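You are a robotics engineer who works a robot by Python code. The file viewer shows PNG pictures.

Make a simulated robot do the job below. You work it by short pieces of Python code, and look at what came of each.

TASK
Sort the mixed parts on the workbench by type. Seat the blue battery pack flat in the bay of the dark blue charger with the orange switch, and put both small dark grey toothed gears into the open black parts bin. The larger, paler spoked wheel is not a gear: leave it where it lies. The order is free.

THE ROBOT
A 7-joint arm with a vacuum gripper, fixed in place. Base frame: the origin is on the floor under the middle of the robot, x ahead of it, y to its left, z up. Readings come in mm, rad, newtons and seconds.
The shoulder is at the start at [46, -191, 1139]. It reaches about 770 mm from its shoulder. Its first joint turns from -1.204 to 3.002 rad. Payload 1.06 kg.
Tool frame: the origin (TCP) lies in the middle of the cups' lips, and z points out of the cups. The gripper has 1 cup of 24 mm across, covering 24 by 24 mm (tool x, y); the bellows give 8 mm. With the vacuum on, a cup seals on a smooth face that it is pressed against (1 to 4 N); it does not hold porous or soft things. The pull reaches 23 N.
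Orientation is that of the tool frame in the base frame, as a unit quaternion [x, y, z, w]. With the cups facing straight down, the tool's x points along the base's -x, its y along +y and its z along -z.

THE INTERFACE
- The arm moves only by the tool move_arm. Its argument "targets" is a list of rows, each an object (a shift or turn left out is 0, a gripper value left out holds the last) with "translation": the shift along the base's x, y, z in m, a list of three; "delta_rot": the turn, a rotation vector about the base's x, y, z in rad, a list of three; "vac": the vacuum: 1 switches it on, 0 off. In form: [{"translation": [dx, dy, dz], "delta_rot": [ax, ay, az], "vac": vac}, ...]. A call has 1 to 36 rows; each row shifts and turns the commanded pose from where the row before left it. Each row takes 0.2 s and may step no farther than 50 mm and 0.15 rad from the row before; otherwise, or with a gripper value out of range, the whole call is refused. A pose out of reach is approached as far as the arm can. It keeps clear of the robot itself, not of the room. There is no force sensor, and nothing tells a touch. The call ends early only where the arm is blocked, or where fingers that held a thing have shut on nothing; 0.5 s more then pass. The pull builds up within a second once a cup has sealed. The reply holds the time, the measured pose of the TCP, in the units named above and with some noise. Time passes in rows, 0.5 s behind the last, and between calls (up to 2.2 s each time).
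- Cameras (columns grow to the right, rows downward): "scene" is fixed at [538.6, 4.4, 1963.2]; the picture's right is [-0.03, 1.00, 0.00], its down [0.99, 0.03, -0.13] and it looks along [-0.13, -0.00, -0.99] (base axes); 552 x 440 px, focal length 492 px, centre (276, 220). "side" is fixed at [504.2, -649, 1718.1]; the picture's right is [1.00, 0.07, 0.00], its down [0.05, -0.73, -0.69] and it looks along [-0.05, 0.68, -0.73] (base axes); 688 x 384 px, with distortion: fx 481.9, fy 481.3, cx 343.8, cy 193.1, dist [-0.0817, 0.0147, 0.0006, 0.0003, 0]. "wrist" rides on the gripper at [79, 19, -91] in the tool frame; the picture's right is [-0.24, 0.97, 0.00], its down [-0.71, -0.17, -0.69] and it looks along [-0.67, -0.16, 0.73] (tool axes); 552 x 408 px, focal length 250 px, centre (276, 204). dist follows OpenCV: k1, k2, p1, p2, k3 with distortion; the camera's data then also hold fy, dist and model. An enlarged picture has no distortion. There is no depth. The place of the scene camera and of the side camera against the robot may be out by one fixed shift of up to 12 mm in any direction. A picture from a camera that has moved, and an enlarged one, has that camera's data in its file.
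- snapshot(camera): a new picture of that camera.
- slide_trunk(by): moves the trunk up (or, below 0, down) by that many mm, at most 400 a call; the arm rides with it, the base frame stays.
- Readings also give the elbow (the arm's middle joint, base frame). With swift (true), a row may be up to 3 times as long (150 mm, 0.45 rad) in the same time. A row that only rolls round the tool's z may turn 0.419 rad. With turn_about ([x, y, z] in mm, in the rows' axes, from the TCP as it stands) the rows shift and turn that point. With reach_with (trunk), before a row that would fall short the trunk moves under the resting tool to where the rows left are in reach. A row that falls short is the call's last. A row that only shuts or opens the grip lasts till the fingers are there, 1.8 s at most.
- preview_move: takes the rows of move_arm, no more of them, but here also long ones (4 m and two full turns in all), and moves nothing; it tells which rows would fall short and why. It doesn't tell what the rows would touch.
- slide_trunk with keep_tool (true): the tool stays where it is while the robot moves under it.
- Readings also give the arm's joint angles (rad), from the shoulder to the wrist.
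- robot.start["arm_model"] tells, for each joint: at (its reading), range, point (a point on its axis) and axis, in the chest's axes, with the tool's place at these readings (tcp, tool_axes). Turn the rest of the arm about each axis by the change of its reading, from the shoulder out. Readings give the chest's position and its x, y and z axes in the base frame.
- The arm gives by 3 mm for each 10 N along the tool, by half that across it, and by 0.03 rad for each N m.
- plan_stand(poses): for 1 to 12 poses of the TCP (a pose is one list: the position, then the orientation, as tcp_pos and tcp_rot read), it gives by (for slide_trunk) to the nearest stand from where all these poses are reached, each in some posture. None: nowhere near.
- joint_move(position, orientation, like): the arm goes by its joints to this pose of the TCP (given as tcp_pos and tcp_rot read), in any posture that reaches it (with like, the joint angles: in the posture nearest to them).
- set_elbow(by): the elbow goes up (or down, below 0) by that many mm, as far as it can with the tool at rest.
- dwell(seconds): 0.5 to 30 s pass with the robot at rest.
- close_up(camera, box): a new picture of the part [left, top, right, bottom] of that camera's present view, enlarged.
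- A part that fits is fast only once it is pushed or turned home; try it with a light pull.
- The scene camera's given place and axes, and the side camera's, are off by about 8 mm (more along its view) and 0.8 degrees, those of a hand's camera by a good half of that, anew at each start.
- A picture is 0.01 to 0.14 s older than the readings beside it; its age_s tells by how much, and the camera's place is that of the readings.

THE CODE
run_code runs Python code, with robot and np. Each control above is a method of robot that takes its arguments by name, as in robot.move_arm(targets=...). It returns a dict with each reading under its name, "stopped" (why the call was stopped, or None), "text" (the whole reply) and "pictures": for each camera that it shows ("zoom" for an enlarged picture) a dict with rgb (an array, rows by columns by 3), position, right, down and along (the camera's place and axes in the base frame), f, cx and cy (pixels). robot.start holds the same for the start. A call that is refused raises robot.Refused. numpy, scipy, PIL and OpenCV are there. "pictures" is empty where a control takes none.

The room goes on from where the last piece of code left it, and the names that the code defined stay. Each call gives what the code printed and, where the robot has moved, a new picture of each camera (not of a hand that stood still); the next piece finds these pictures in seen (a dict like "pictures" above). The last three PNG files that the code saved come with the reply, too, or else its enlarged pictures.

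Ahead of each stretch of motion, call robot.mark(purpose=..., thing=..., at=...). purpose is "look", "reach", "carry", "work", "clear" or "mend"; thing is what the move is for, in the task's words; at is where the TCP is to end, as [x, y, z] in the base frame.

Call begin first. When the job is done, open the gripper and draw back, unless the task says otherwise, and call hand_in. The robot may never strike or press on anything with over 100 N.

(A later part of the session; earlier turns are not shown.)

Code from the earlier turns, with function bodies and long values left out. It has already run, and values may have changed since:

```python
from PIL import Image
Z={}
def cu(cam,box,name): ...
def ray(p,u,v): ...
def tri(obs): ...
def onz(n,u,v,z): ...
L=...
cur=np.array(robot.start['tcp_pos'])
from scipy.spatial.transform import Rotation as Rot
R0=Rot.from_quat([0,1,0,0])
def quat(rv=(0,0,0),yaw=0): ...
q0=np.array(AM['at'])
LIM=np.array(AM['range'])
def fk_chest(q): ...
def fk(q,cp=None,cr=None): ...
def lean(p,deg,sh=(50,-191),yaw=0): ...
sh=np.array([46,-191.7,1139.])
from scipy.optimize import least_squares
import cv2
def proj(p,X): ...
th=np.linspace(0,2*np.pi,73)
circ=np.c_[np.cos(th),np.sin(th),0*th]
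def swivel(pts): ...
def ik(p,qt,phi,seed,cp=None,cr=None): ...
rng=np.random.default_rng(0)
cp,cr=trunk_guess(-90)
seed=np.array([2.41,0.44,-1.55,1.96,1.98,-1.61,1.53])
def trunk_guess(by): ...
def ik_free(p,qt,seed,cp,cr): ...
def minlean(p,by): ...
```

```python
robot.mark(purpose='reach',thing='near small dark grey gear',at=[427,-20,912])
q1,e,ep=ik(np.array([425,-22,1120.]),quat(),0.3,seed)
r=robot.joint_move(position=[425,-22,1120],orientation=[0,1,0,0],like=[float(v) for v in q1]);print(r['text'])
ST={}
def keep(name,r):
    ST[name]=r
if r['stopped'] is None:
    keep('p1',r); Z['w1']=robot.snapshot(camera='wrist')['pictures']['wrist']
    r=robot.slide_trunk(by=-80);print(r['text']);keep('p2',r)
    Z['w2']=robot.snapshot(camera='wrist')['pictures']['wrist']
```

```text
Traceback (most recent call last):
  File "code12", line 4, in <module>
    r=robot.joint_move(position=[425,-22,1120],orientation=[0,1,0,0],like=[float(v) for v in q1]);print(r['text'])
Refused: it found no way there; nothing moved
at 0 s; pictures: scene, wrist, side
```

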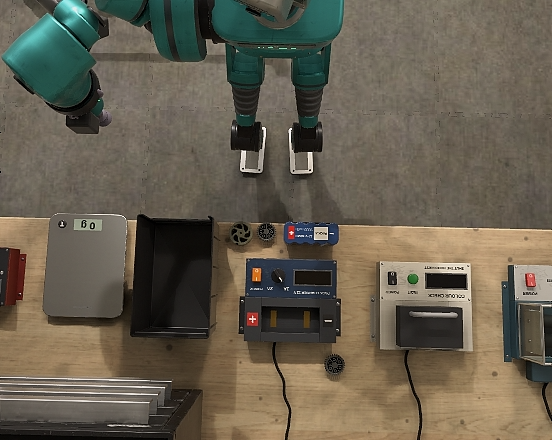

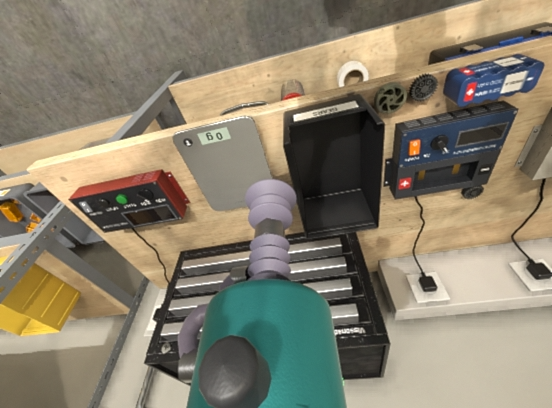

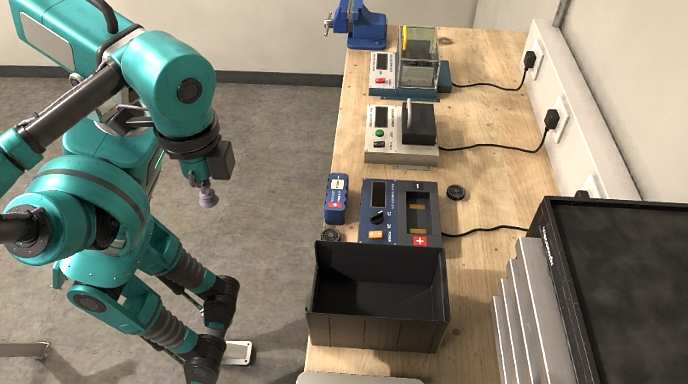

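```python
def dev(qa,qb,cp=None,cr=None):
    S=np.linspace(0,1,41);P=np.array([fk(qa+(qb-qa)*s,cp,cr)[0] for s in S])
    L_=P[0]+S[:,None]*(P[-1]-P[0]);u=(P[-1]-P[0]);t=np.clip((P-P[0])@u/(u@u),0,1)
    return np.linalg.norm(P-L_,axis=1).max().round(),np.linalg.norm(P-P[0]-t[:,None]*u,axis=1).max().round(),(min(P[0,2],P[-1,2])-P[:,2].min()).round()
for p in ([425,-22,1120],[425,-22,1060],[410,-60,1120],[400,-100,1150],[425,-22,1200]):
    for phi in (-0.2,0.1,0.3,0.6):
        x,e,ep=ik(np.array(p,float),quat(),phi,seed);print(p,phi,x.round(2),round(e,1),dev(q0,x))
```

```text
[425, -22, 1120] -0.2 [ 2.07  0.36 -1.16  1.84  1.83 -1.97  1.55] 0.0 (np.float64(230.0), np.float64(190.0), np.float64(25.0))
[425, -22, 1120] 0.1 [ 2.3   0.41 -1.44  1.83  1.97 -1.75  1.48] 0.0 (np.float64(214.0), np.float64(173.0), np.float64(7.0))
[425, -22, 1120] 0.3 [ 2.45  0.4  -1.62  1.82  2.07 -1.61  1.41] 0.0 (np.float64(203.0), np.float64(162.0), np.float64(0.0))
[425, -22, 1120] 0.6 [ 2.67  0.34 -1.88  1.8   2.24 -1.41  1.29] 0.0 (np.float64(186.0), np.float64(147.0), np.float64(0.0))
[425, -22, 1060] -0.2 [ 1.96  0.4  -1.24  1.93  1.71 -1.88  1.56] 0.0 (np.float64(227.0), np.float64(201.0), np.float64(7.0))
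[425, -22, 1060] 0.1 [ 2.2   0.44 -1.51  1.93  1.85 -1.65  1.51] 0.0 (np.float64(211.0), np.float64(183.0), np.float64(0.0))
[425, -22, 1060] 0.3 [ 2.36  0.42 -1.69  1.92  1.95 -1.49  1.46] 0.0 (np.float64(199.0), np.float64(171.0), np.float64(0.0))
[425, -22, 1060] 0.6 [ 2.59  0.35 -1.95  1.9   2.13 -1.28  1.35] 0.0 (np.float64(181.0), np.float64(154.0), np.float64(0.0))
[410, -60, 1120] -0.2 [ 2.07  0.5  -1.14  1.96  1.89 -1.97  1.56] 0.0 (np.float64(209.0), np.float64(178.0), np.float64(19.0))
[410, -60, 1120] 0.1 [ 2.33  0.54 -1.45  1.95  2.01 -1.74  1.47] 0.0 (np.float64(195.0), np.float64(163.0), np.float64(3.0))
[410, -60, 1120] 0.3 [ 2.5   0.53 -1.65  1.94  2.1  -1.59  1.4 ] 0.0 (np.float64(185.0), np.float64(153.0), np.float64(0.0))
[410, -60, 1120] 0.6 [ 2.74  0.45 -1.94  1.92  2.26 -1.39  1.27] 0.0 (np.float64(169.0), np.float64(139.0), np.float64(1.0))
[400, -100, 1150] -0.2 [ 2.14  0.61 -1.11  1.98  1.99 -2.01  1.51] 0.0 (np.float64(194.0), np.float64(164.0), np.float64(25.0))
[400, -100, 1150] 0.1 [ 2.42  0.65 -1.45  1.97  2.1  -1.78  1.4 ] 0.0 (np.float64(182.0), np.float64(152.0), np.float64(13.0))
[400, -100, 1150] 0.3 [ 2.61  0.63 -1.68  1.96  2.18 -1.64  1.32] 0.0 (np.float64(174.0), np.float64(144.0), np.float64(6.0))
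[400, -100, 1150] 0.6 [ 2.87  0.55 -1.99  1.94  2.33 -1.44  1.17] 0.0 (np.float64(159.0), np.float64(132.0), np.float64(4.0))
[425, -22, 1200] -0.2 [ 2.3   0.32 -1.19  1.64  1.99 -2.01  1.48] 0.4 (np.float64(235.0), np.float64(168.0), np.float64(54.0))
[425, -22, 1200] 0.1 [ 2.43  0.34 -1.36  1.63  2.08 -1.89  1.42] 0.0 (np.float64(226.0), np.float64(160.0), np.float64(47.0))
[425, -22, 1200] 0.3 [ 2.56  0.34 -1.54  1.61  2.18 -1.77  1.34] 0.0 (np.float64(216.0), np.float64(152.0), np.float64(39.0))
[425, -22, 1200] 0.6 [ 2.76  0.3  -1.8   1.59  2.35 -1.61  1.21] 0.0 (np.float64(201.0), np.float64(140.0), np.float64(30.0))
at 0 s; pictures: none, as the robot has not moved
```

```python
ST={}
def keep(name,r):
    ST[name]=r
    Z[name]=robot.snapshot(camera='wrist')['pictures']['wrist']
robot.mark(purpose='reach',thing='near small dark grey gear',at=[427,-20,912])
q1,e,ep=ik(np.array([415,-45,1120.]),quat(),0.42,seed);print(dev(q0,q1))
r=robot.joint_move(position=[415,-45,1120],orientation=[0,1,0,0],like=[float(v) for v in q1]);print(r['text'])
if r['stopped'] is None:
    keep('w1',r)
    cu('wrist',[200,40,480,250],'w1z')
    r=robot.slide_trunk(by=-80);print(r['text']);keep('w2',r)
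```

```text
(np.float64(185.0), np.float64(150.0), np.float64(0.0))
Traceback (most recent call last):
  File "code14", line 8, in <module>
    r=robot.joint_move(position=[415,-45,1120],orientation=[0,1,0,0],like=[float(v) for v in q1]);print(r['text'])
Refused: it found no way there; nothing moved
at 0 s; pictures: scene, wrist, side
```

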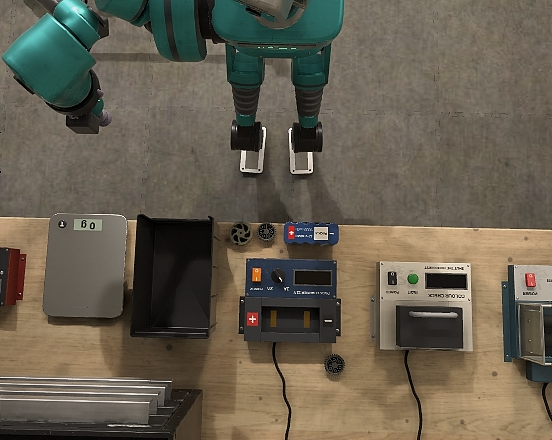

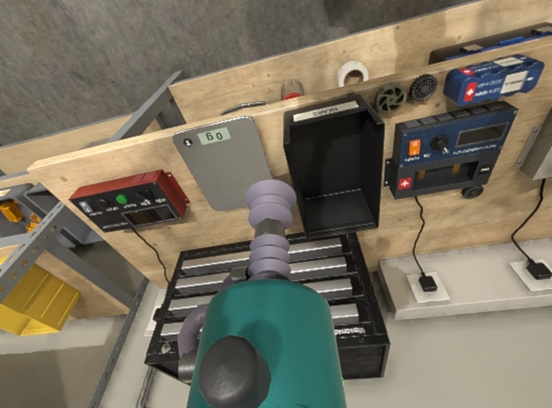

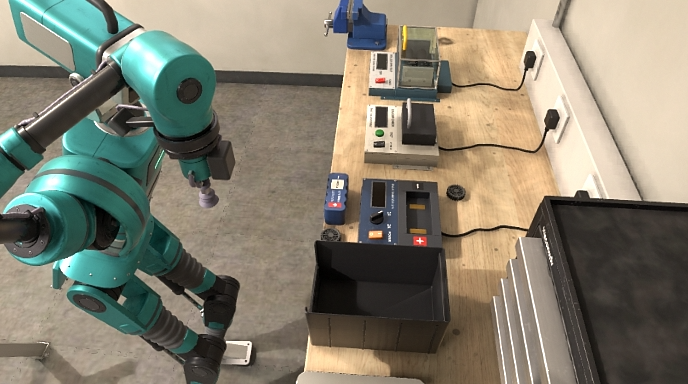

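```python
done=False
for p,phi in (([425,-22,1120],0.65),([410,-60,1140],0.6),([410,-60,1180],0.6),([400,-100,1150],0.3),([400,-100,1150],0.55),([390,-120,1190],0.4),([380,-150,1150],0.3),([380,-150,1200],0.3),([370,-190,1180],0.2)):
    q1,e,ep=ik(np.array(p,float),quat(),phi,seed);print(p,phi,q1.round(2),round(e,1),dev(q0,q1))
    try:
        r=robot.joint_move(position=p,orientation=[0,1,0,0],like=[float(v) for v in q1]);print(r['text']);keep('w1',r);done=True;break
    except robot.Refused as ex: print('  refused',ex)
```

```text
[425, -22, 1120] 0.65 [ 2.71  0.32 -1.92  1.79  2.27 -1.38  1.27] 0.0 (np.float64(183.0), np.float64(144.0), np.float64(1.0))
  refused it found no way there; nothing moved
[410, -60, 1140] 0.6 [ 2.77  0.45 -1.92  1.88  2.29 -1.44  1.24] 0.0 (np.float64(172.0), np.float64(136.0), np.float64(1.0))
  refused it found no way there; nothing moved
[410, -60, 1180] 0.6 [ 2.82  0.43 -1.88  1.77  2.36 -1.53  1.2 ] 0.0 (np.float64(179.0), np.float64(133.0), np.float64(13.0))
  refused it found no way there; nothing moved
[400, -100, 1150] 0.3 [ 2.61  0.63 -1.68  1.96  2.18 -1.64  1.32] 0.0 (np.float64(174.0), np.float64(144.0), np.float64(6.0))
  refused it found no way there; nothing moved
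[400, -100, 1150] 0.55 [ 2.83  0.57 -1.95  1.95  2.3  -1.47  1.2 ] 0.0 (np.float64(162.0), np.float64(134.0), np.float64(3.0))
  refused it found no way there; nothing moved
[390, -120, 1190] 0.4 [ 2.8   0.64 -1.8   1.91  2.31 -1.65  1.21] 0.0 (np.float64(167.0), np.float64(134.0), np.float64(23.0))
  refused it found no way there; nothing moved
[380, -150, 1150] 0.3 [ 2.74  0.79 -1.79  2.08  2.22 -1.62  1.24] 0.0 (np.float64(156.0), np.float64(140.0), np.float64(6.0))
t: 5.6
tcp_pos: [379.5, -149.7, 1149.8]
tcp_rot: [-0.002, 1.0, 0.001, -0.001]
joint angles: [2.681, 0.801, -1.726, 2.079, 2.206, -1.663, 1.262]
elbow: [218.5, -388.7, 1288.6]
trunk travel left (down, up): [-428.0, 64.0]
chest position: [27.2, -0.4, 1145.3]
chest axes: [[0.9329, 0.0001, -0.3601], [0.0, 1.0, 0.0001], [0.3601, -0.0001, 0.9329]]
at 6 s; pictures: scene, wrist, side
```

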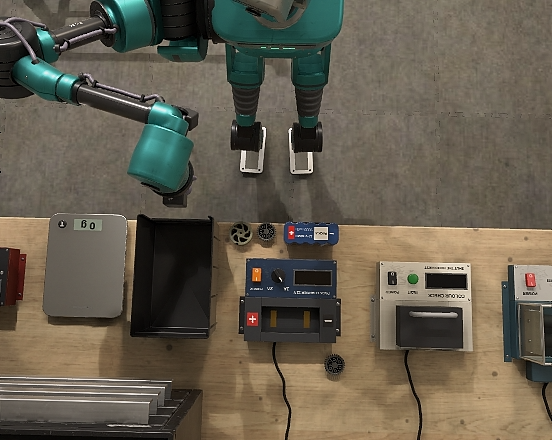

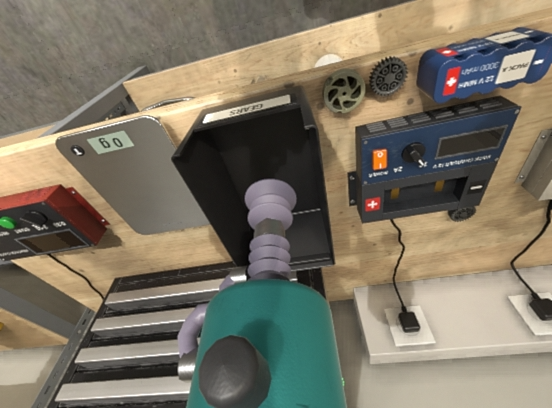

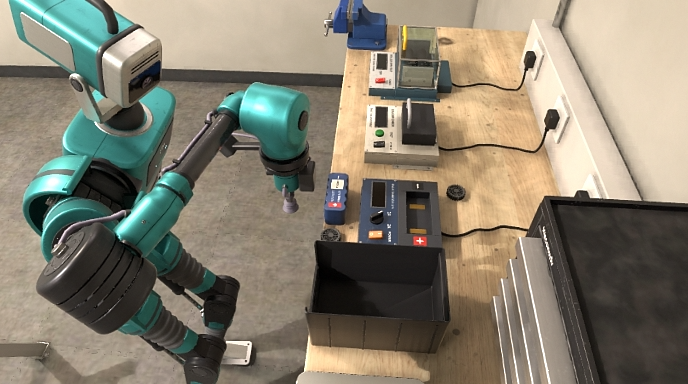

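```python
cu('wrist',[310,20,552,235],'w1z')
cu('side',[240,160,340,225],'t1side')
def state(r):
    return np.array(r['joint angles']),np.array(r['chest position']),np.array(r['chest axes']).T
print(fk(*state(r))[0])
cur=np.array([380,-150,1150.])
def pv(way,**k):
    rows=[];c=cur
    for p in way:
        rows.append({'translation':list((np.array(p)-c)/1000)});c=np.array(p)
    return robot.preview_move(targets=rows,**k)['text']
print(pv([[427,-20,1100],[427,-20,992]]))
print(pv([[427,-20,1100],[427,-20,992],[427,-20,1150],[520,-190,1150],[520,-190,1000],[520,-190,1150],[410,74,1150],[410,74,1030],[410,74,1080],[585,35,1080],[585,35,1046]]))
```

```text
w1z (408, 552, 3) {'position': array([ 300.7, -132. , 1240.1]), 'right': array([ 2.297e-01,  9.733e-01, -6.000e-04]), 'down': array([ 0.7106, -0.1673,  0.6835]), 'along': array([ 0.6651, -0.1574, -0.73  ]), 'f': 474.3, 'cx': 28.2, 'cy': 349.2, 'age_s': 0.032}
t1side (382, 688, 3) {'position': array([ 504.2, -649. , 1718.1]), 'right': array([0.9974, 0.0721, 0.    ]), 'down': array([ 0.0525, -0.726 , -0.6857]), 'along': array([-0.0494,  0.6839, -0.7279]), 'f': 2819.5, 'cx': 659.9, 'cy': 194.5, 'age_s': 0.031}
[ 379.45409373 -150.43056911 1149.25668947]
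every row is in reach
would fall short: row 10 (row 10: the arm is stretched; short by 4.0 mm and 0.0 rad; another posture of the arm reaches the last pose; with reach_with the robot looks for a place from which the rows are in reach)
at 6 s; pictures: scene, wrist, side, w1z.png, t1side.png
```

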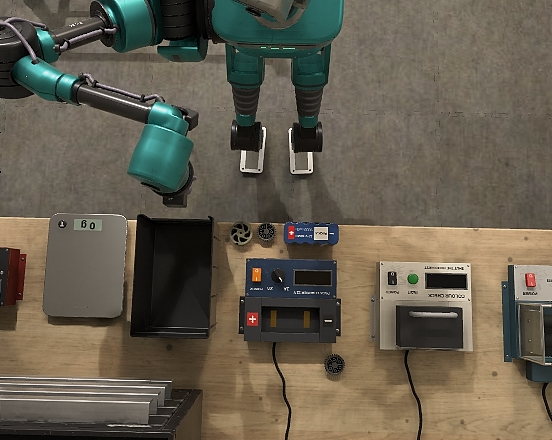

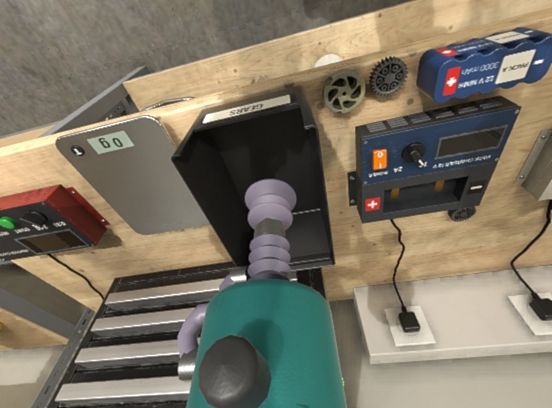

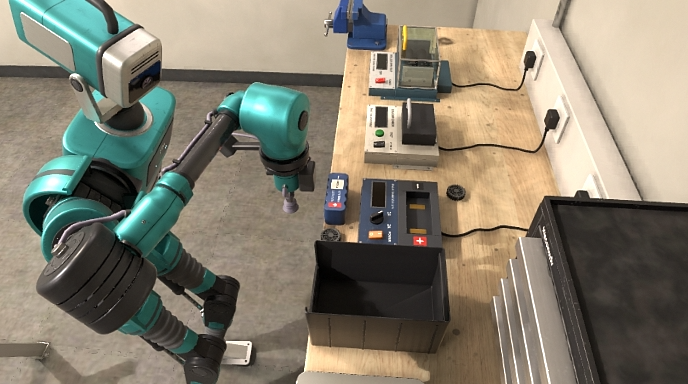

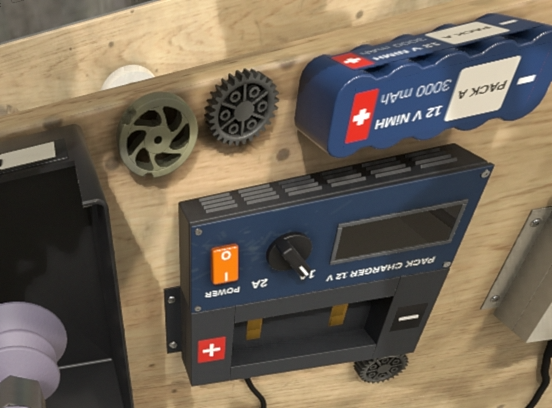

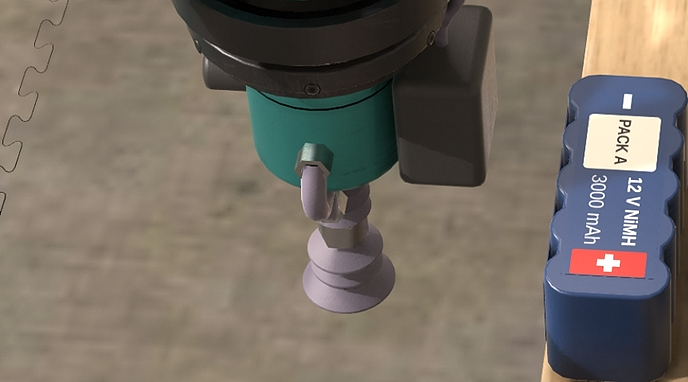

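```python
from scipy.spatial.transform import Slerp
from scipy.ndimage import gaussian_filter1d
CMD={'p':np.array([380,-150,1150.]),'R':R0}
def make_rows(way,step=35,rstep=0.12,blend=12,vac=None,start=None):
    st=start or CMD
    Ps=[st['p']];Rs=[st['R']]
    for w in way:
        if isinstance(w,tuple): Ps.append(np.array(w[0],float));Rs.append(w[1])
        else: Ps.append(np.array(w,float));Rs.append(Rs[-1])
    Ps=np.array(Ps)
    seg=[max(np.linalg.norm(Ps[i+1]-Ps[i]),(Rs[i+1]*Rs[i].inv()).magnitude()*step/rstep,1e-6) for i in range(len(Ps)-1)]
    S=np.r_[0,np.cumsum(seg)];N=400;s=np.linspace(0,S[-1],N)
    D=np.c_[[np.interp(s,S,Ps[:,k]) for k in range(3)]].T
    if blend and len(way)>1:
        E=np.r_[2*D[0]-D[:0:-1],D,2*D[-1]-D[-2::-1]]
        D=gaussian_filter1d(E,blend/(S[-1]/N),axis=0)[N-1:2*N-1]
    n=max(1,int(np.ceil(S[-1]/step+1.0))) if S[-1]>step/2 else 1
    v=np.ones(n)
    if n>=3: v[0]=v[-1]=0.5
    ss=np.clip(np.cumsum(v)/v.sum()*S[-1],0,S[-1])
    sl=Slerp(S,Rot.concatenate(Rs))
    rows=[];p=Ps[0];R=Rs[0]
    for i,x in enumerate(ss):
        pn=np.array([np.interp(x,s,D[:,k]) for k in range(3)]) if i<n-1 else Ps[-1];Rn=sl(x)
        row={'translation':[float(a) for a in (pn-p)/1000],'delta_rot':[float(a) for a in (Rn*R.inv()).as_rotvec()]}
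        if vac is not None: row['vac']=vac
        rows.append(row);p,R=pn,Rn
    return rows,{'p':p,'R':R}
def run(rows,end):
    global r
    pv_=robot.preview_move(targets=rows)['text']
    if 'every row' not in pv_: print('NOT MOVED:',pv_);return None
    r=robot.move_arm(targets=rows);CMD.update(end);print(r['text'],'\nstopped',r['stopped'],'cmd',CMD['p'].round(1));return r
def go(way,**k): return run(*make_rows(way,**k))
if go([[424,-24,1062]]) and r['stopped'] is None:
    keep('w2',r);cu('wrist',[170,30,480,260],'w2z')
    r=robot.slide_trunk(by=-80);print(r['text']);keep('w3',r);CMD['p']=CMD['p']+[0,0,-80]
    cu('wrist',[190,80,350,200],'w3z');cu('side',[290,185,390,250],'t3side')
```

```text
t: 7.2
tcp_pos: [423.4, -24.8, 1062.3]
tcp_rot: [-0.002, 1.0, 0.0, -0.001]
joint angles: [2.457, 0.407, -1.792, 1.918, 2.023, -1.417, 1.417]
elbow: [298.7, -284.7, 1275.7]
joints allow a turn about the tool's z of: [2.094, -4.538]
trunk travel left (down, up): [-428.0, 64.0]
chest position: [27.2, -0.3, 1145.6]
chest axes: [[0.9331, 0.0, -0.3596], [0.0, 1.0, 0.0], [0.3596, 0.0, 0.9331]] 
stopped None cmd [ 424.  -24. 1062.]
w2z (408, 552, 3) {'position': array([ 345.6,   -6. , 1151.6]), 'right': array([ 0.2307,  0.973 , -0.0015]), 'down': array([ 0.7116, -0.1677,  0.6823]), 'along': array([ 0.6636, -0.1585, -0.731 ]), 'f': 443.3, 'cx': 189.1, 'cy': 308.7, 'age_s': 0.045}
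t: 8.7
tcp_pos: [424.4, -24.3, 981.7]
tcp_rot: [-0.002, 1.0, 0.002, -0.001]
joint angles: [2.203, 0.449, -1.3, 2.019, 1.806, -1.808, 1.611]
elbow: [350.4, -294.5, 1092.8]
trunk travel left (down, up): [-348.0, 144.0]
chest position: [50.2, 0.5, 1061.9]
chest axes: [[0.8678, 0.0, -0.497], [0.0, 1.0, -0.0001], [0.497, 0.0001, 0.8678]]
w3z (408, 552, 3) {'position': array([ 345.2,   -5.6, 1072.7]), 'right': array([0.2321, 0.9727, 0.0028]), 'down': array([ 0.7103, -0.1715,  0.6827]), 'along': array([ 0.6645, -0.1565, -0.7307]), 'f': 849.7, 'cx': 296.4, 'cy': 421.6, 'age_s': 0.024}
t3side (382, 688, 3) {'position': array([ 504.2, -649. , 1718.1]), 'right': array([0.9974, 0.0721, 0.    ]), 'down': array([ 0.0525, -0.726 , -0.6857]), 'along': array([-0.0494,  0.6839, -0.7279]), 'f': 2823.3, 'cx': 366.4, 'cy': 47.5, 'age_s': 0.023}
at 9 s; pictures: scene, wrist, side, w2z.png, w3z.png, t3side.png
```

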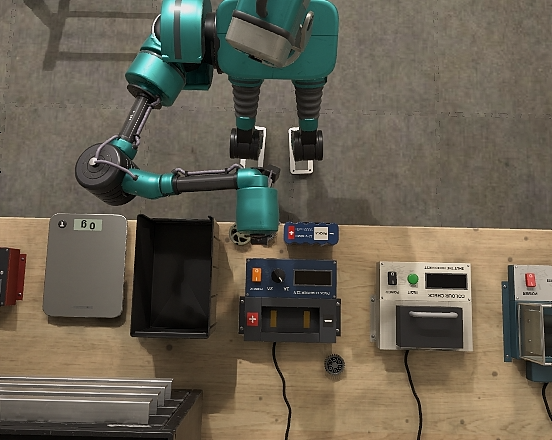

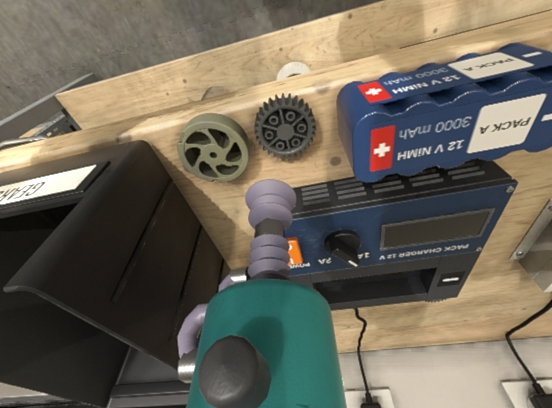

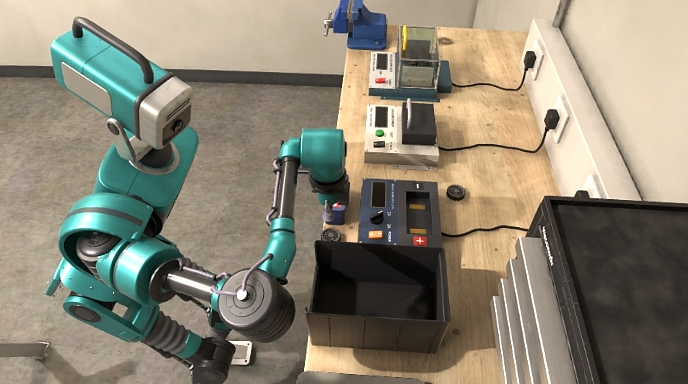

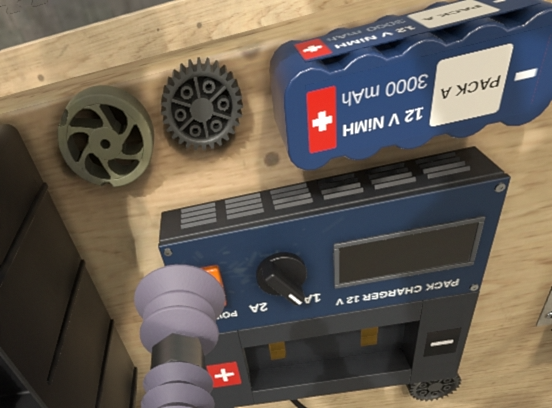

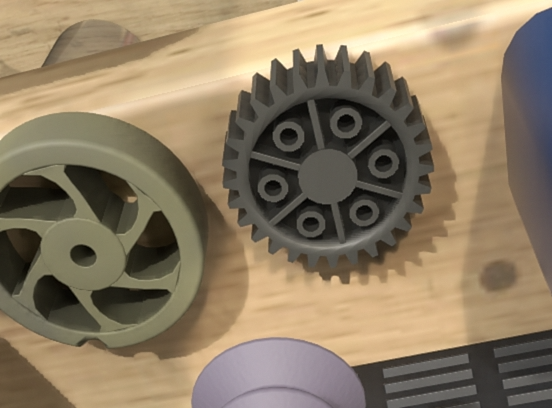

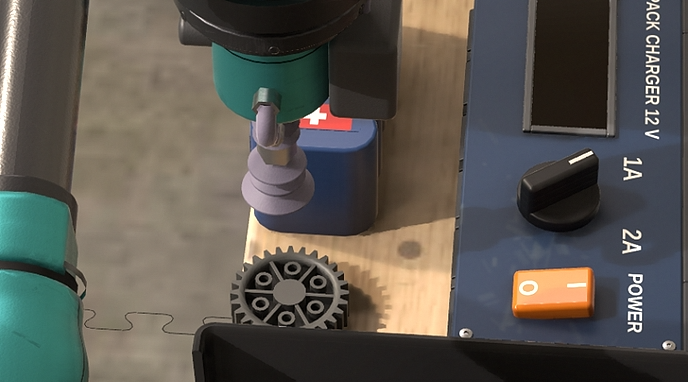

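```python
cu('wrist',[320,60,552,235],'w3b');cu('wrist',[280,150,530,335],'w3c')
Z['w0']=robot.start['pictures']['wrist']
CAM={'scene':['s1','s2','a1','b1','b3','g1','g2','tool3'],'side':['s3','a2','b2','bin','tool','t1side','t3side']}
def camof(n):
    p=Z[n]['position']
    if abs(p[2]-1963.2)<1: return 0
    if abs(p[2]-1718.1)<1: return 1
    return 2
OBS={k:list(v) for k,v in L.items()}
OBS['knot']=[('a1',80,321),('a2',364,341),('a3',260,166),('w1z',282,154),('w2z',271,159),('w3z',498,276)]
OBS['bplus']+=[('w1z',361.5,116.5),('w2z',322,120)]
OBS['bminus']+=[('w1z',527,79),('w2z',525.5,74)]
OBS['cplus']+=[('w1z',211,350),('w2z',224,376)]
OBS['cminus']+=[('w1z',408,317),('w2z',441,343)]
OBS['screw_nl']+=[('w1z',486,173.5),('w2z',500,187.5)]
OBS['screw_fl']+=[('w1z',447.5,264.5),('w2z',474.5,287.5)]
OBS['screw_fr']+=[('w1z',198,309)]
OBS['screw_nr']+=[('w1z',198.5,231.5),('w2z',167,251)]
OBS['g1']=[('g1',349,192),('t3side',289,291.5),('a3',227,124),('w1z',243.5,112),('w2z',202.5,110),('w3z',328.5,176)]
OBS['g2']=[('g2',276,221.5),('b2',463,80)]
OBS['wheel']=[('g1',149,205),('a3',143,150),('w1z',158,140),('w2z',105,144.5),('w3z',83,255)]
CAL=np.zeros((3,6))
def cal(p,c):
    B=np.c_[p['right'],p['down'],p['along']]
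    Bn=B@Rot.from_rotvec(c[3:]).as_matrix()
    q=dict(p);q['position']=p['position']+B@c[:3];q['right'],q['down'],q['along']=Bn.T;return q
def C(n): return cal(Z[n],CAL[camof(n)])
# cup observations: picture, tcp, left, right, top/bottom
def tcp_from_cam(p):
    # tool pose from wrist camera reading
    B0=np.c_[Z['w0']['right'],Z['w0']['down'],Z['w0']['along']];Bt=Rot.from_quat(robot.start['tcp_rot']).as_matrix().T@B0
    R=np.c_[p['right'],p['down'],p['along']]@Bt.T
    return p['position']-R@np.array([79,19,-90.6]),R
for n in ('w0','w1','w2','w3'):
    rr=robot.start if n=='w0' else ST[n]
    print(n,tcp_from_cam(Z[n])[0].round(1),rr['tcp_pos'],fk(*state(rr))[0].round(1))
CUPS=[('tool',[299.7,-251.9,1270],307.5,377,'b',340),('tool2',list(tcp_from_cam(Z['w0'])[0]),220,336,'t',66),('t1side',[379.6,-150.2,1149.6],302.5,395.5,'b',313),('t3side',[424.2,-24.3,981.8],242,314.5,'b',214.5),('tool3',[299.7,-251.9,1270],None,396.5,'b',311)]
def BA(verbose=True):
    global CAL,LM
    names=list(OBS);X0=np.array([tri(OBS[k])[0] for k in names])
    wp=sorted({tuple(Z[n]['position']) for k in names for n,_,_ in OBS[k] if camof(n)==2})
    def res(x,show=False):
        c=x[:18].reshape(3,6);X=x[18:18+3*len(names)].reshape(-1,3);W=x[18+3*len(names):].reshape(-1,6);out=[];cache={}
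        for k,P in zip(names,X):
            e=[]
            for n,u,v in OBS[k]:
                if n not in cache:
                    ci=camof(n);cache[n]=cal(Z[n],c[ci]+(W[wp.index(tuple(Z[n]['position']))] if ci==2 else 0))
                d=(proj(cache[n],P)[0]-[u,v]);out+=list(d/0.8);e.append(round(float(np.linalg.norm(d)),1))
            if show: print(k,P.round(1),e)
        for n,t,l,rr,tb,v in CUPS:
            p=cal(Z[n],c[camof(n)]);uv=proj(p,np.array(t)+12.2*circ);sg=max(1.5,0.6*p['f']/np.linalg.norm(p['position']-t))
            e=[(uv[:,0].min()-l) if l else 0,uv[:,0].max()-rr,(uv[:,1].max() if tb=='b' else uv[:,1].min())-v];out+=list(np.array(e)/sg)
            if show: print(n,np.round(e,1))
        out+=list((c/np.array([[8,8,12,.01,.01,.01],[8,8,12,.01,.01,.01],[3,3,4,.006,.006,.006]])).ravel())
        out+=list((W/np.array([.4,.4,.4,.002,.002,.002])).ravel())
        return np.array(out)
    s=least_squares(res,np.r_[CAL.ravel(),X0.ravel(),np.zeros(6*len(wp))],loss='soft_l1',f_scale=2,x_scale='jac')
    CAL=s.x[:18].reshape(3,6);LM=dict(zip(names,s.x[18:18+3*len(names)].reshape(-1,3)))
    if verbose:
        res(s.x,True);print(CAL.round(4))
        cov=np.linalg.inv(s.jac.T@s.jac);print('sd lm0',np.sqrt(np.diag(cov))[18:27].round(2))
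BA()
```

```text
w3b (408, 552, 3) {'position': array([ 345.2,   -5.6, 1072.7]), 'right': array([0.2321, 0.9727, 0.0028]), 'down': array([ 0.7103, -0.1715,  0.6827]), 'along': array([ 0.6645, -0.1565, -0.7307]), 'f': 582.7, 'cx': -91.5, 'cy': 335.7, 'age_s': 0.024}
w3c (408, 552, 3) {'position': array([ 345.2,   -5.6, 1072.7]), 'right': array([0.2321, 0.9727, 0.0028]), 'down': array([ 0.7103, -0.1715,  0.6827]), 'along': array([ 0.6645, -0.1565, -0.7307]), 'f': 551.2, 'cx': -8.5, 'cy': 119.1, 'age_s': 0.024}
w0 [ 299.9 -252.  1269.7] [299.8, -251.8, 1271.0] [ 299.7 -252.3 1269.7]
w1 [ 379.6 -150.2 1149.3] [379.5, -149.7, 1149.8] [ 379.5 -150.4 1149.3]
w2 [ 424.3  -24.4 1060.6] [423.4, -24.8, 1062.3] [ 423.8  -24.2 1061.7]
w3 [424.  -23.7 981.8] [424.4, -24.3, 981.7] [424.7 -24.1 981. ]
bplus [430.6  38.8 948.7] [0.1, 0.1, 1.0, 0.2, 0.6]
bminus [430.6 122.7 949. ] [0.4, 0.6, 0.7, 0.6, 0.3]
cplus [610.9 -37.9 939.1] [0.1, 0.2, 0.3, 0.5, 0.4]
cminus [610.9 118.4 938.7] [0.1, 0.4, 1.1, 0.5, 0.5]
screw_nl [490.7 130.7 939.1] [0.3, 0.3, 1.0, 0.6, 0.7]
screw_fl [560.8 130.4 939.7] [0.0, 0.3, 0.5, 0.4, 0.4]
screw_fr [560.8 -49.9 939.8] [0.1, 0.1, 0.5, 0.2]
screw_nr [490.5 -49.9 939.1] [0.5, 0.3, 0.8, 0.2, 1.2]
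g1 [425.6 -14.7 912.3] [0.6, 0.3, 1.1, 1.2, 1.0, 0.5]
g2 [704.  136.5 911.5] [0.0, 0.1]
pad1 [611.    5.2 916.6] [0.0, 0.0]
pad2 [611.   75.3 916.5] [0.0, 0.0]
wheel [430.4 -69.7 913.8] [0.5, 2.2, 0.4, 0.8, 0.4]
knot [467.1  18.8 899.1] [0.4, 0.6, 0.6, 1.0, 0.3, 0.0]
tool [ 1.4 -0.9  0.1]
tool2 [ 1.3 -1.4  0.2]
t1side [ 0.5 -1.9 -1.2]
t3side [ 0.9 -0.4  0.5]
tool3 [ 0.   0.1 -0.2]
[[ 3.8573e+00 -5.7631e+00 -9.1865e+00 -6.6000e-03  1.8000e-03  9.4000e-03]
 [-2.3779e+00 -3.5025e+00  1.6900e-02 -2.7000e-03 -2.4000e-03 -2.2000e-03]
 [ 2.4568e+00  1.5100e-01 -6.7420e-01  5.8000e-03  3.8000e-03  1.8000e-03]]
sd lm0 [0.49 0.67 0.94 0.64 0.84 1.05 0.65 0.85 1.2 ]
at 9 s; pictures: w3b.png, w3c.png
```

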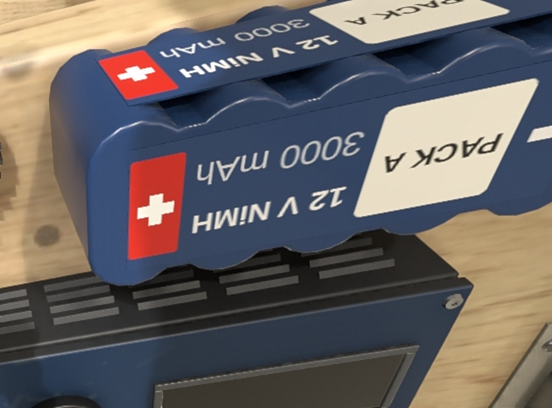

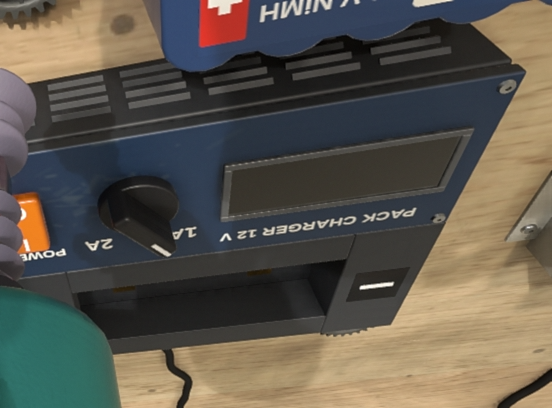

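```python
OBS['bplus']+=[('w3b',155.5,209)];OBS['screw_nl']+=[('w3c',507,88)];OBS['screw_fl']+=[('w3c',439,219)];OBS['cminus']+=[('w3c',376,285.5)]
BA(False);print({k:v.round(1) for k,v in LM.items()})
robot.mark(purpose='reach',thing='near small dark grey gear',at=[425.6,-14.7,908])
r=robot.set_elbow(by=100);print(r['text'])
g=LM['g1']
rows1,e1=make_rows([[g[0],g[1],935]],step=25,vac=0)
rows2,e2=make_rows([[g[0],g[1],g[2]-4.5]],step=9,vac=1,start=e1)
if r['stopped'] is None:
    run(rows1+rows2+[{'vac':1}]*2,e2);keep('w4',r)
    cu('wrist',[190,130,350,250],'w4z');cu('side',[290,195,390,260],'t4side')
```

```text
{'bplus': array([430.6,  38.8, 948.9]), 'bminus': array([430.7, 122.7, 949. ]), 'cplus': array([610.9, -38. , 939.2]), 'cminus': array([611. , 118.3, 938.8]), 'screw_nl': array([490.8, 130.5, 939.5]), 'screw_fl': array([560.9, 130.5, 939.7]), 'screw_fr': array([560.9, -50. , 939.9]), 'screw_nr': array([490.6, -50. , 939.2]), 'g1': array([425.6, -14.7, 912.3]), 'g2': array([704. , 136.4, 911.6]), 'pad1': array([611.1,   5.2, 916.7]), 'pad2': array([611. ,  75.3, 916.6]), 'wheel': array([430.5, -69.7, 913.9]), 'knot': array([467.2,  18.9, 899.1])}
t: 10.0
tcp_pos: [424.6, -24.0, 981.7]
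tcp_rot: [-0.001, 1.0, 0.002, -0.001]
joint angles: [2.621, 0.436, -1.756, 2.0, 2.033, -1.424, 1.482]
elbow: [317.4, -295.4, 1191.5]
trunk travel left (down, up): [-348.0, 144.0]
chest position: [50.3, 0.3, 1061.7]
chest axes: [[0.8676, 0.0, -0.4973], [0.0, 1.0, 0.0], [0.4973, 0.0, 0.8676]]
t: 12.1
tcp_pos: [425.3, -14.7, 914.0]
tcp_rot: [-0.002, 1.0, 0.001, 0.001]
joint angles: [2.512, 0.4, -1.864, 2.053, 1.868, -1.292, 1.552]
elbow: [333.7, -284.3, 1162.5]
joints allow a turn about the tool's z of: [1.745, -4.538]
trunk travel left (down, up): [-348.0, 144.0]
chest position: [49.7, 0.3, 1061.7]
chest axes: [[0.8679, 0.0, -0.4968], [0.0, 1.0, 0.0001], [0.4968, -0.0001, 0.8679]] 
stopped None cmd [425.6 -14.7 907.8]
w4z (408, 552, 3) {'position': array([ 347.7,    4.1, 1003.8]), 'right': array([0.2342, 0.9721, 0.0034]), 'down': array([ 0.7071, -0.1727,  0.6857]), 'along': array([ 0.6672, -0.1582, -0.7279]), 'f': 849.7, 'cx': 296.4, 'cy': 251.6, 'age_s': 0.046}
t4side (382, 688, 3) {'position': array([ 504.2, -649. , 1718.1]), 'right': array([0.9974, 0.0721, 0.    ]), 'down': array([ 0.0525, -0.726 , -0.6857]), 'along': array([-0.0494,  0.6839, -0.7279]), 'f': 2823.3, 'cx': 366.4, 'cy': -11.1, 'age_s': 0.045}
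at 12 s; pictures: scene, wrist, side, w4z.png, t4side.png
```

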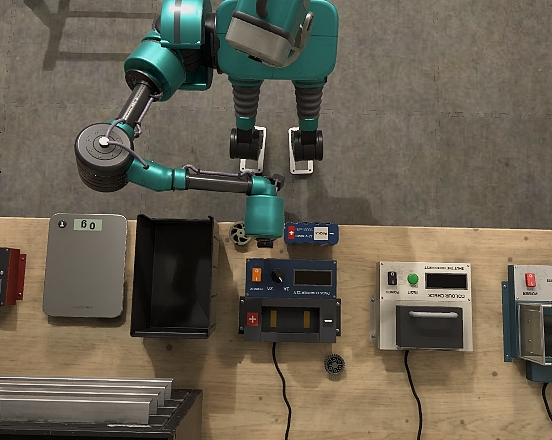

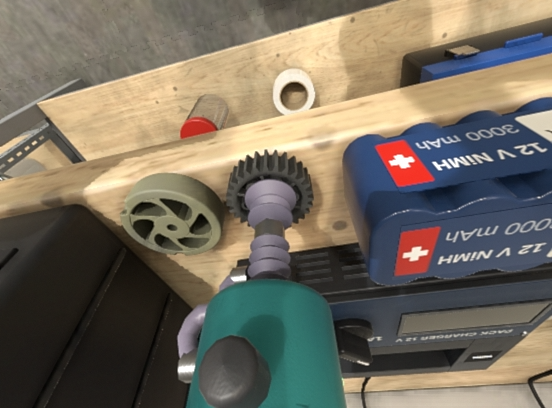

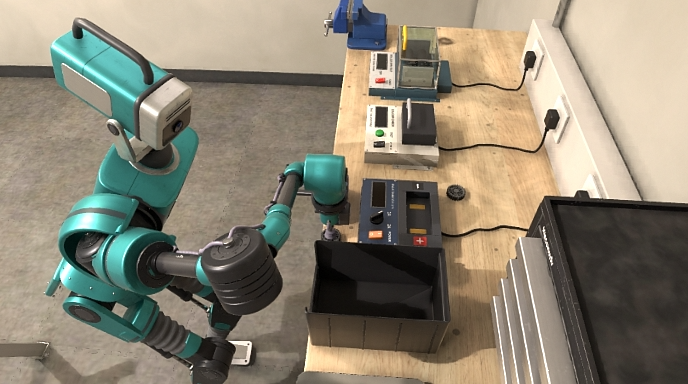

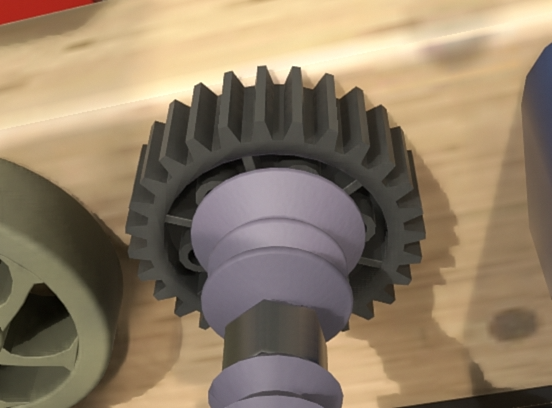

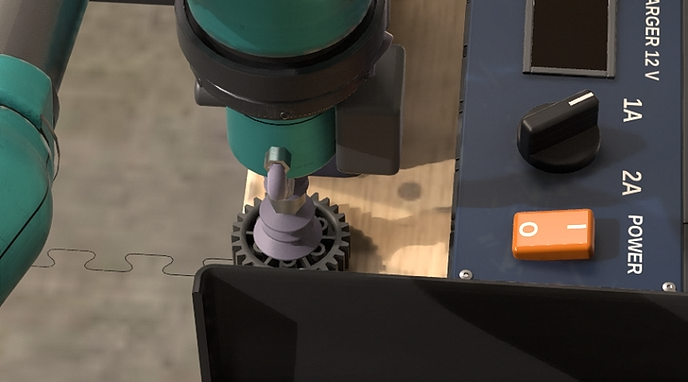

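```python
def ctri(obs):
    A=np.zeros((3,3));b=np.zeros(3);R=[]
    for n,u,v in obs:
        o,d=ray(C(n),u,v);M=np.eye(3)-np.outer(d,d);A+=M;b+=M@o;R.append((o,M))
    x=np.linalg.solve(A,b)
    return x.round(1),[round(float(np.linalg.norm(M@(x-o))),1) for o,M in R]
def conz(n,u,v,z):
    o,d=ray(C(n),u,v);return o+d*(z-o[2])/d[2]
for k,o in {'near+y':[('b3',309,62),('bin',170,44)],'far+y':[('b3',299,405),('bin',513,64)],'far-y':[('b3',81,400),('bin',529,261)],'near-y':[('b3',99,57),('bin',143,235)]}.items(): print(k,ctri(o))
robot.mark(purpose='carry',thing='near small dark grey gear',at=[535,-188,921])
go([[427,-18,1000]],step=28,vac=1);keep('w5',r)
cu('wrist',[190,130,350,250],'w5z')
```

```text
near+y (array([ 410.7, -119.5, 1024. ]), [0.0, 0.0])
far+y (array([ 641.2, -117.5, 1021.9]), [0.1, 0.1])
far-y (array([ 641. , -262.7, 1022.8]), [0.0, 0.0])
near-y (array([ 410.8, -263.6, 1024.2]), [0.2, 0.2])
t: 13.6
tcp_pos: [426.8, -19.0, 999.9]
tcp_rot: [-0.001, 1.0, 0.001, 0.0]
joint angles: [2.644, 0.414, -1.73, 1.951, 2.07, -1.461, 1.466]
elbow: [316.3, -285.4, 1199.1]
joints allow a turn about the tool's z of: [1.745, -4.538]
trunk travel left (down, up): [-348.0, 144.0]
chest position: [50.3, 0.4, 1061.6]
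chest axes: [[0.8675, 0.0, -0.4974], [0.0, 1.0, 0.0], [0.4974, 0.0, 0.8675]] 
stopped None cmd [ 427.  -18. 1000.]
w5z (408, 552, 3) {'position': array([ 348.5,    1.7, 1091.4]), 'right': array([ 0.2302,  0.9732, -0.    ]), 'down': array([ 0.7104, -0.168 ,  0.6835]), 'along': array([ 0.6651, -0.1574, -0.7299]), 'f': 849.7, 'cx': 296.4, 'cy': 251.6, 'age_s': 0.029}
at 14 s; pictures: scene, wrist, side, w5z.png
```

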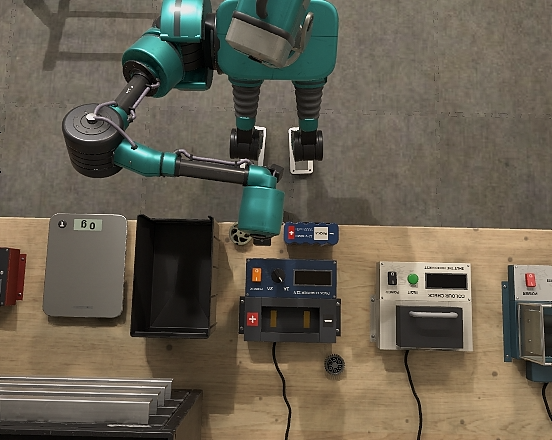

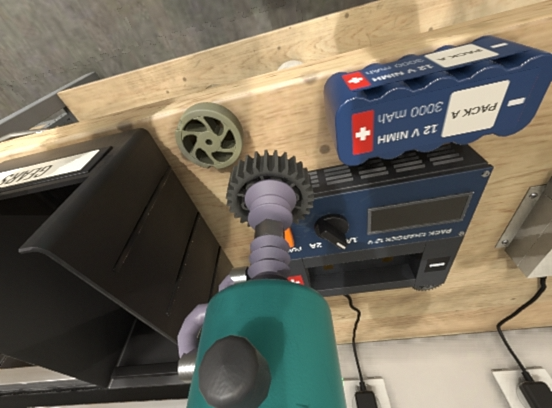

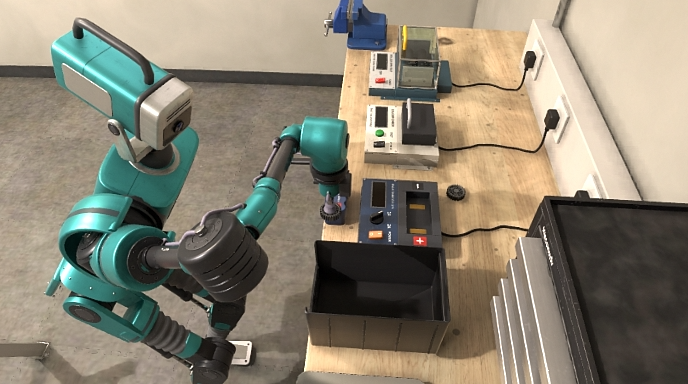

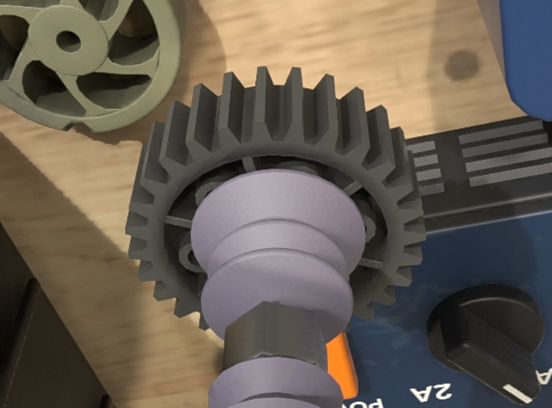

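```python
robot.mark(purpose='carry',thing='near small dark grey gear',at=[550,-200,918])
rows1,e1=make_rows([[440,-40,1068],[548,-198,1072],[550,-200,945]],step=40,blend=18,vac=1)
rows2,e2=make_rows([[550,-200,918]],step=14,vac=1,start=e1)
P=CMD['p']+np.cumsum([w['translation'] for w in rows1+rows2],0)*1000;print(P.round(0))
run(rows1+rows2,e2);keep('w6',r)
cu('side',[290,200,470,365],'bin2')
```

```text
[[ 431.  -24. 1018.]
 [ 438.  -37. 1053.]
 [ 454.  -61. 1068.]
 [ 476.  -93. 1069.]
 [ 498. -125. 1070.]
 [ 520. -158. 1071.]
 [ 541. -187. 1068.]
 [ 548. -198. 1042.]
 [ 549. -199. 1004.]
 [ 550. -200.  965.]
 [ 550. -200.  945.]
 [ 550. -200.  938.]
 [ 550. -200.  925.]
 [ 550. -200.  918.]]
t: 16.8
tcp_pos: [549.5, -199.8, 917.6]
tcp_rot: [-0.001, 1.0, 0.0, 0.0]
joint angles: [2.351, 0.702, -1.787, 1.635, 1.768, -1.513, 0.902]
elbow: [307.4, -366.0, 1112.5]
joints allow a turn about the tool's z of: [2.094, -3.84]
trunk travel left (down, up): [-348.0, 144.0]
chest position: [50.2, 0.4, 1061.7]
chest axes: [[0.8676, 0.0, -0.4972], [0.0, 1.0, 0.0], [0.4972, 0.0, 0.8676]] 
stopped None cmd [ 550. -200.  918.]
bin2 (382, 688, 3) {'position': array([ 504.2, -649. , 1718.1]), 'right': array([0.9974, 0.0721, 0.    ]), 'down': array([ 0.0525, -0.726 , -0.6857]), 'along': array([-0.0494,  0.6839, -0.7279]), 'f': 1097.4, 'cx': 259.9, 'cy': -15.9, 'age_s': 0.02}
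at 17 s; pictures: scene, wrist, side, bin2.png
```

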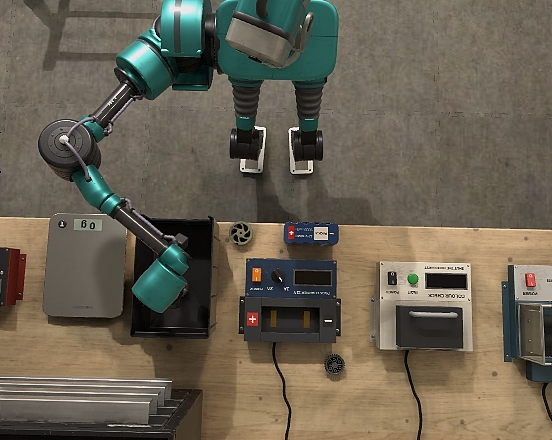

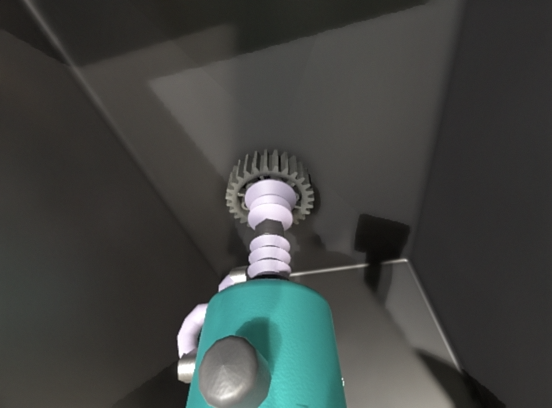

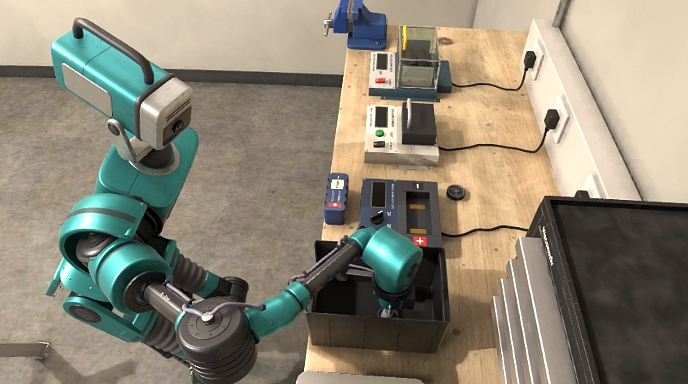

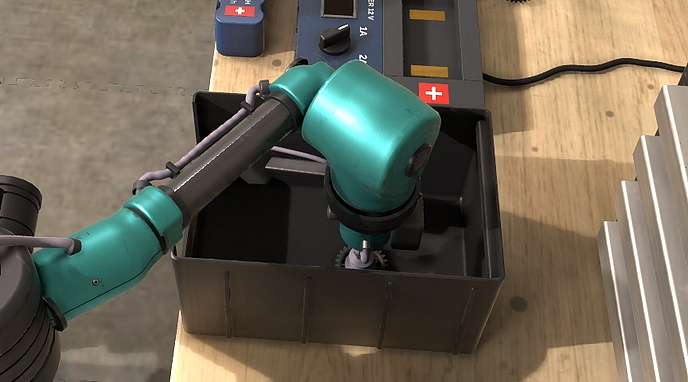

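```python
def ortho(n,x0,x1,y0,y1,z,s=5,grid=10,name=None,polys=()):
    p=C(n);xs=np.arange(x0,x1,1/s);ys=np.arange(y0,y1,1/s)
    X,Y=np.meshgrid(xs,ys,indexing='ij');uv=proj(p,np.c_[X.ravel(),Y.ravel(),np.full(X.size,z)]).astype(np.float32)-0.5
    im=cv2.remap(np.ascontiguousarray(p['rgb']),uv[:,0].reshape(X.shape),uv[:,1].reshape(X.shape),cv2.INTER_CUBIC)
    im=(255*(im/255.)**0.7).astype(np.uint8)
    if grid:
        for x in range(int(np.ceil(x0/grid)*grid),x1,grid):
            cv2.line(im,(0,int((x-x0)*s)),(8,int((x-x0)*s)),(255,255,0),1);cv2.putText(im,str(x),(10,int((x-x0)*s)+4),0,.35,(255,255,0))
        for y in range(int(np.ceil(y0/grid)*grid),y1,grid):
            cv2.line(im,(int((y-y0)*s),0),(int((y-y0)*s),8),(255,255,0),1);cv2.putText(im,str(y),(int((y-y0)*s)-8,20),0,.35,(255,255,0))
    for pl in polys:
        pl=np.array(pl);cv2.polylines(im,[np.round(np.c_[(pl[:,1]-y0)*s,(pl[:,0]-x0)*s]).astype(np.int32)],True,(0,255,0),1)
    if name: Image.fromarray(im).save(name+'.png')
    return im
print('bay',[conz('b1',u,v,939).round(1) for u,v in ((99.5,128),(449,136),(446,293),(95.5,286))])
print('batt',[conz('a1',u,v,947).round(1) for u,v in ((95,210),(424.5,215),(194,144),(325,148),(192,275),(324,279))])
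print('charger',[conz('b1',u,v,939).round(1) for u,v in ((547,348),(95,339))])
ortho('a1',395,470,5,150,948,name='o1');ortho('b1',570,660,-45,130,939,s=4,name='o2')
_,cpn,crn=state(r)
def minlean2(p,cp,cr,yaw=0):
    lo,hi=-4,70;best=None
    sd=np.array([2.1,-0.2,-1.5,0.7,1.6,-1.4,1.2])
    for i in range(9):
        m=(lo+hi)/2;x,e=ik_free(np.array(p,float),lean(p,m,sh=(68,-191),yaw=yaw),sd,cp,cr)
        if e<0.3:hi=m;best=x
        else:lo=m
    return round(hi,1),best.round(2),fk(best,cp,cr)[2][3].round(0)
for p in ([611,40,966],[611,40,997],[605,34,966],[605,34,997],[704,136,921]):print(p,minlean2(p,cpn,crn))
```

```text
bay [array([584.1, -20.1, 939. ]), array([584.1, 100.7, 939. ]), array([637.2, 100.3, 939. ]), array([637.6, -20. , 939. ])]
batt [array([431.1,  22.8, 947. ]), array([430.2, 137.9, 947. ]), array([407.1,  57. , 947. ]), array([407.4, 102.9, 947. ]), array([453.1,  57. , 947. ]), array([453.4, 103. , 947. ])]
charger [array([654.9, 135.1, 939. ]), array([655.4, -19.7, 939. ])]
[611, 40, 966] (1.1, array([ 2.26, -0.3 , -1.46,  0.4 ,  1.57, -1.72,  0.71]), array([ 343.,  -74., 1101.]))
[611, 40, 997] (2.9, array([ 2.31, -0.3 , -1.43,  0.4 ,  1.57, -1.74,  0.71]), array([ 340.,  -75., 1117.]))
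[605, 34, 966] (-1.4, array([ 2.26, -0.3 , -1.45,  0.4 ,  1.57, -1.77,  0.71]), array([ 343.,  -76., 1101.]))
[605, 34, 997] (0.5, array([ 2.31, -0.29, -1.42,  0.4 ,  1.57, -1.79,  0.71]), array([ 340.,  -77., 1117.]))
[704, 136, 921] (41.2, array([ 2.12, -0.38, -1.78,  0.41,  1.51, -0.83,  0.89]), array([ 338.,  -54., 1054.]))
at 17 s; pictures: o1.png, o2.png
```

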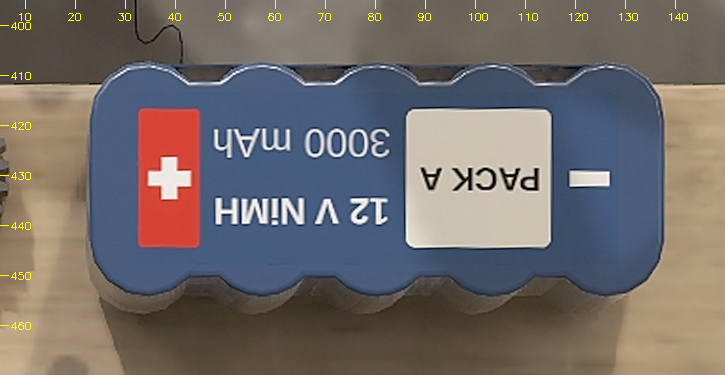

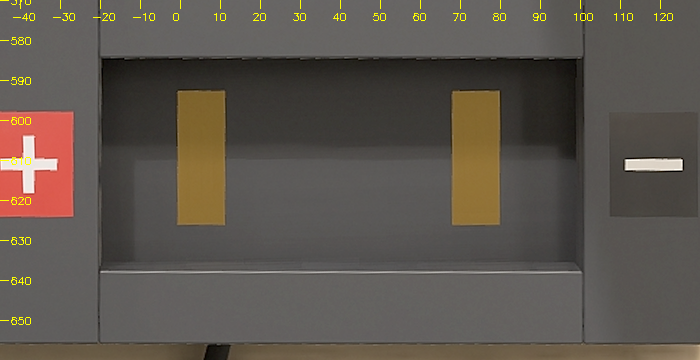

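```python
def LR(p,deg,yaw=0,sh=(68,-191)): return Rot.from_quat(lean(p,deg,sh=sh,yaw=yaw))
def pvw(way,start=None):
    st=start or CMD;p,R=st['p'],st['R'];rows=[]
    for w in way:
        pn,Rn=(np.array(w[0],float),w[1]) if isinstance(w,tuple) else (np.array(w,float),R)
        rows.append({'translation':[float(a) for a in (pn-p)/1000],'delta_rot':[float(a) for a in (Rn*R.inv()).as_rotvec()]});p,R=pn,Rn
    return robot.preview_move(targets=rows)['text']
for a in (0,2,3,4,5,6,8,10):
    Rl=LR([611,40],a)
    print(a,pvw([[548,-198,1060],([440,60,1050],Rl),[428.4,79,948],[428.4,79,1025],[590,42,1025],[608.8,39,1000],[608.8,39,965]]))
print('knob',ctri([('s1',240,414),('a2',524,257),('w3c',161,250)]))
```

```text
0 would fall short: row 6 (row 6: the arm is stretched; short by 20.0 mm and 0.0 rad; another posture of the arm reaches the last pose; with reach_with the robot looks for a place from which the rows are in reach)
2 every row is in reach
3 every row is in reach
4 every row is in reach
5 every row is in reach
6 every row is in reach
8 every row is in reach
10 every row is in reach
knob (array([528.2,  18.3, 957.3]), [0.5, 0.5, 0.3])
at 17 s; pictures: scene, wrist, side
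```

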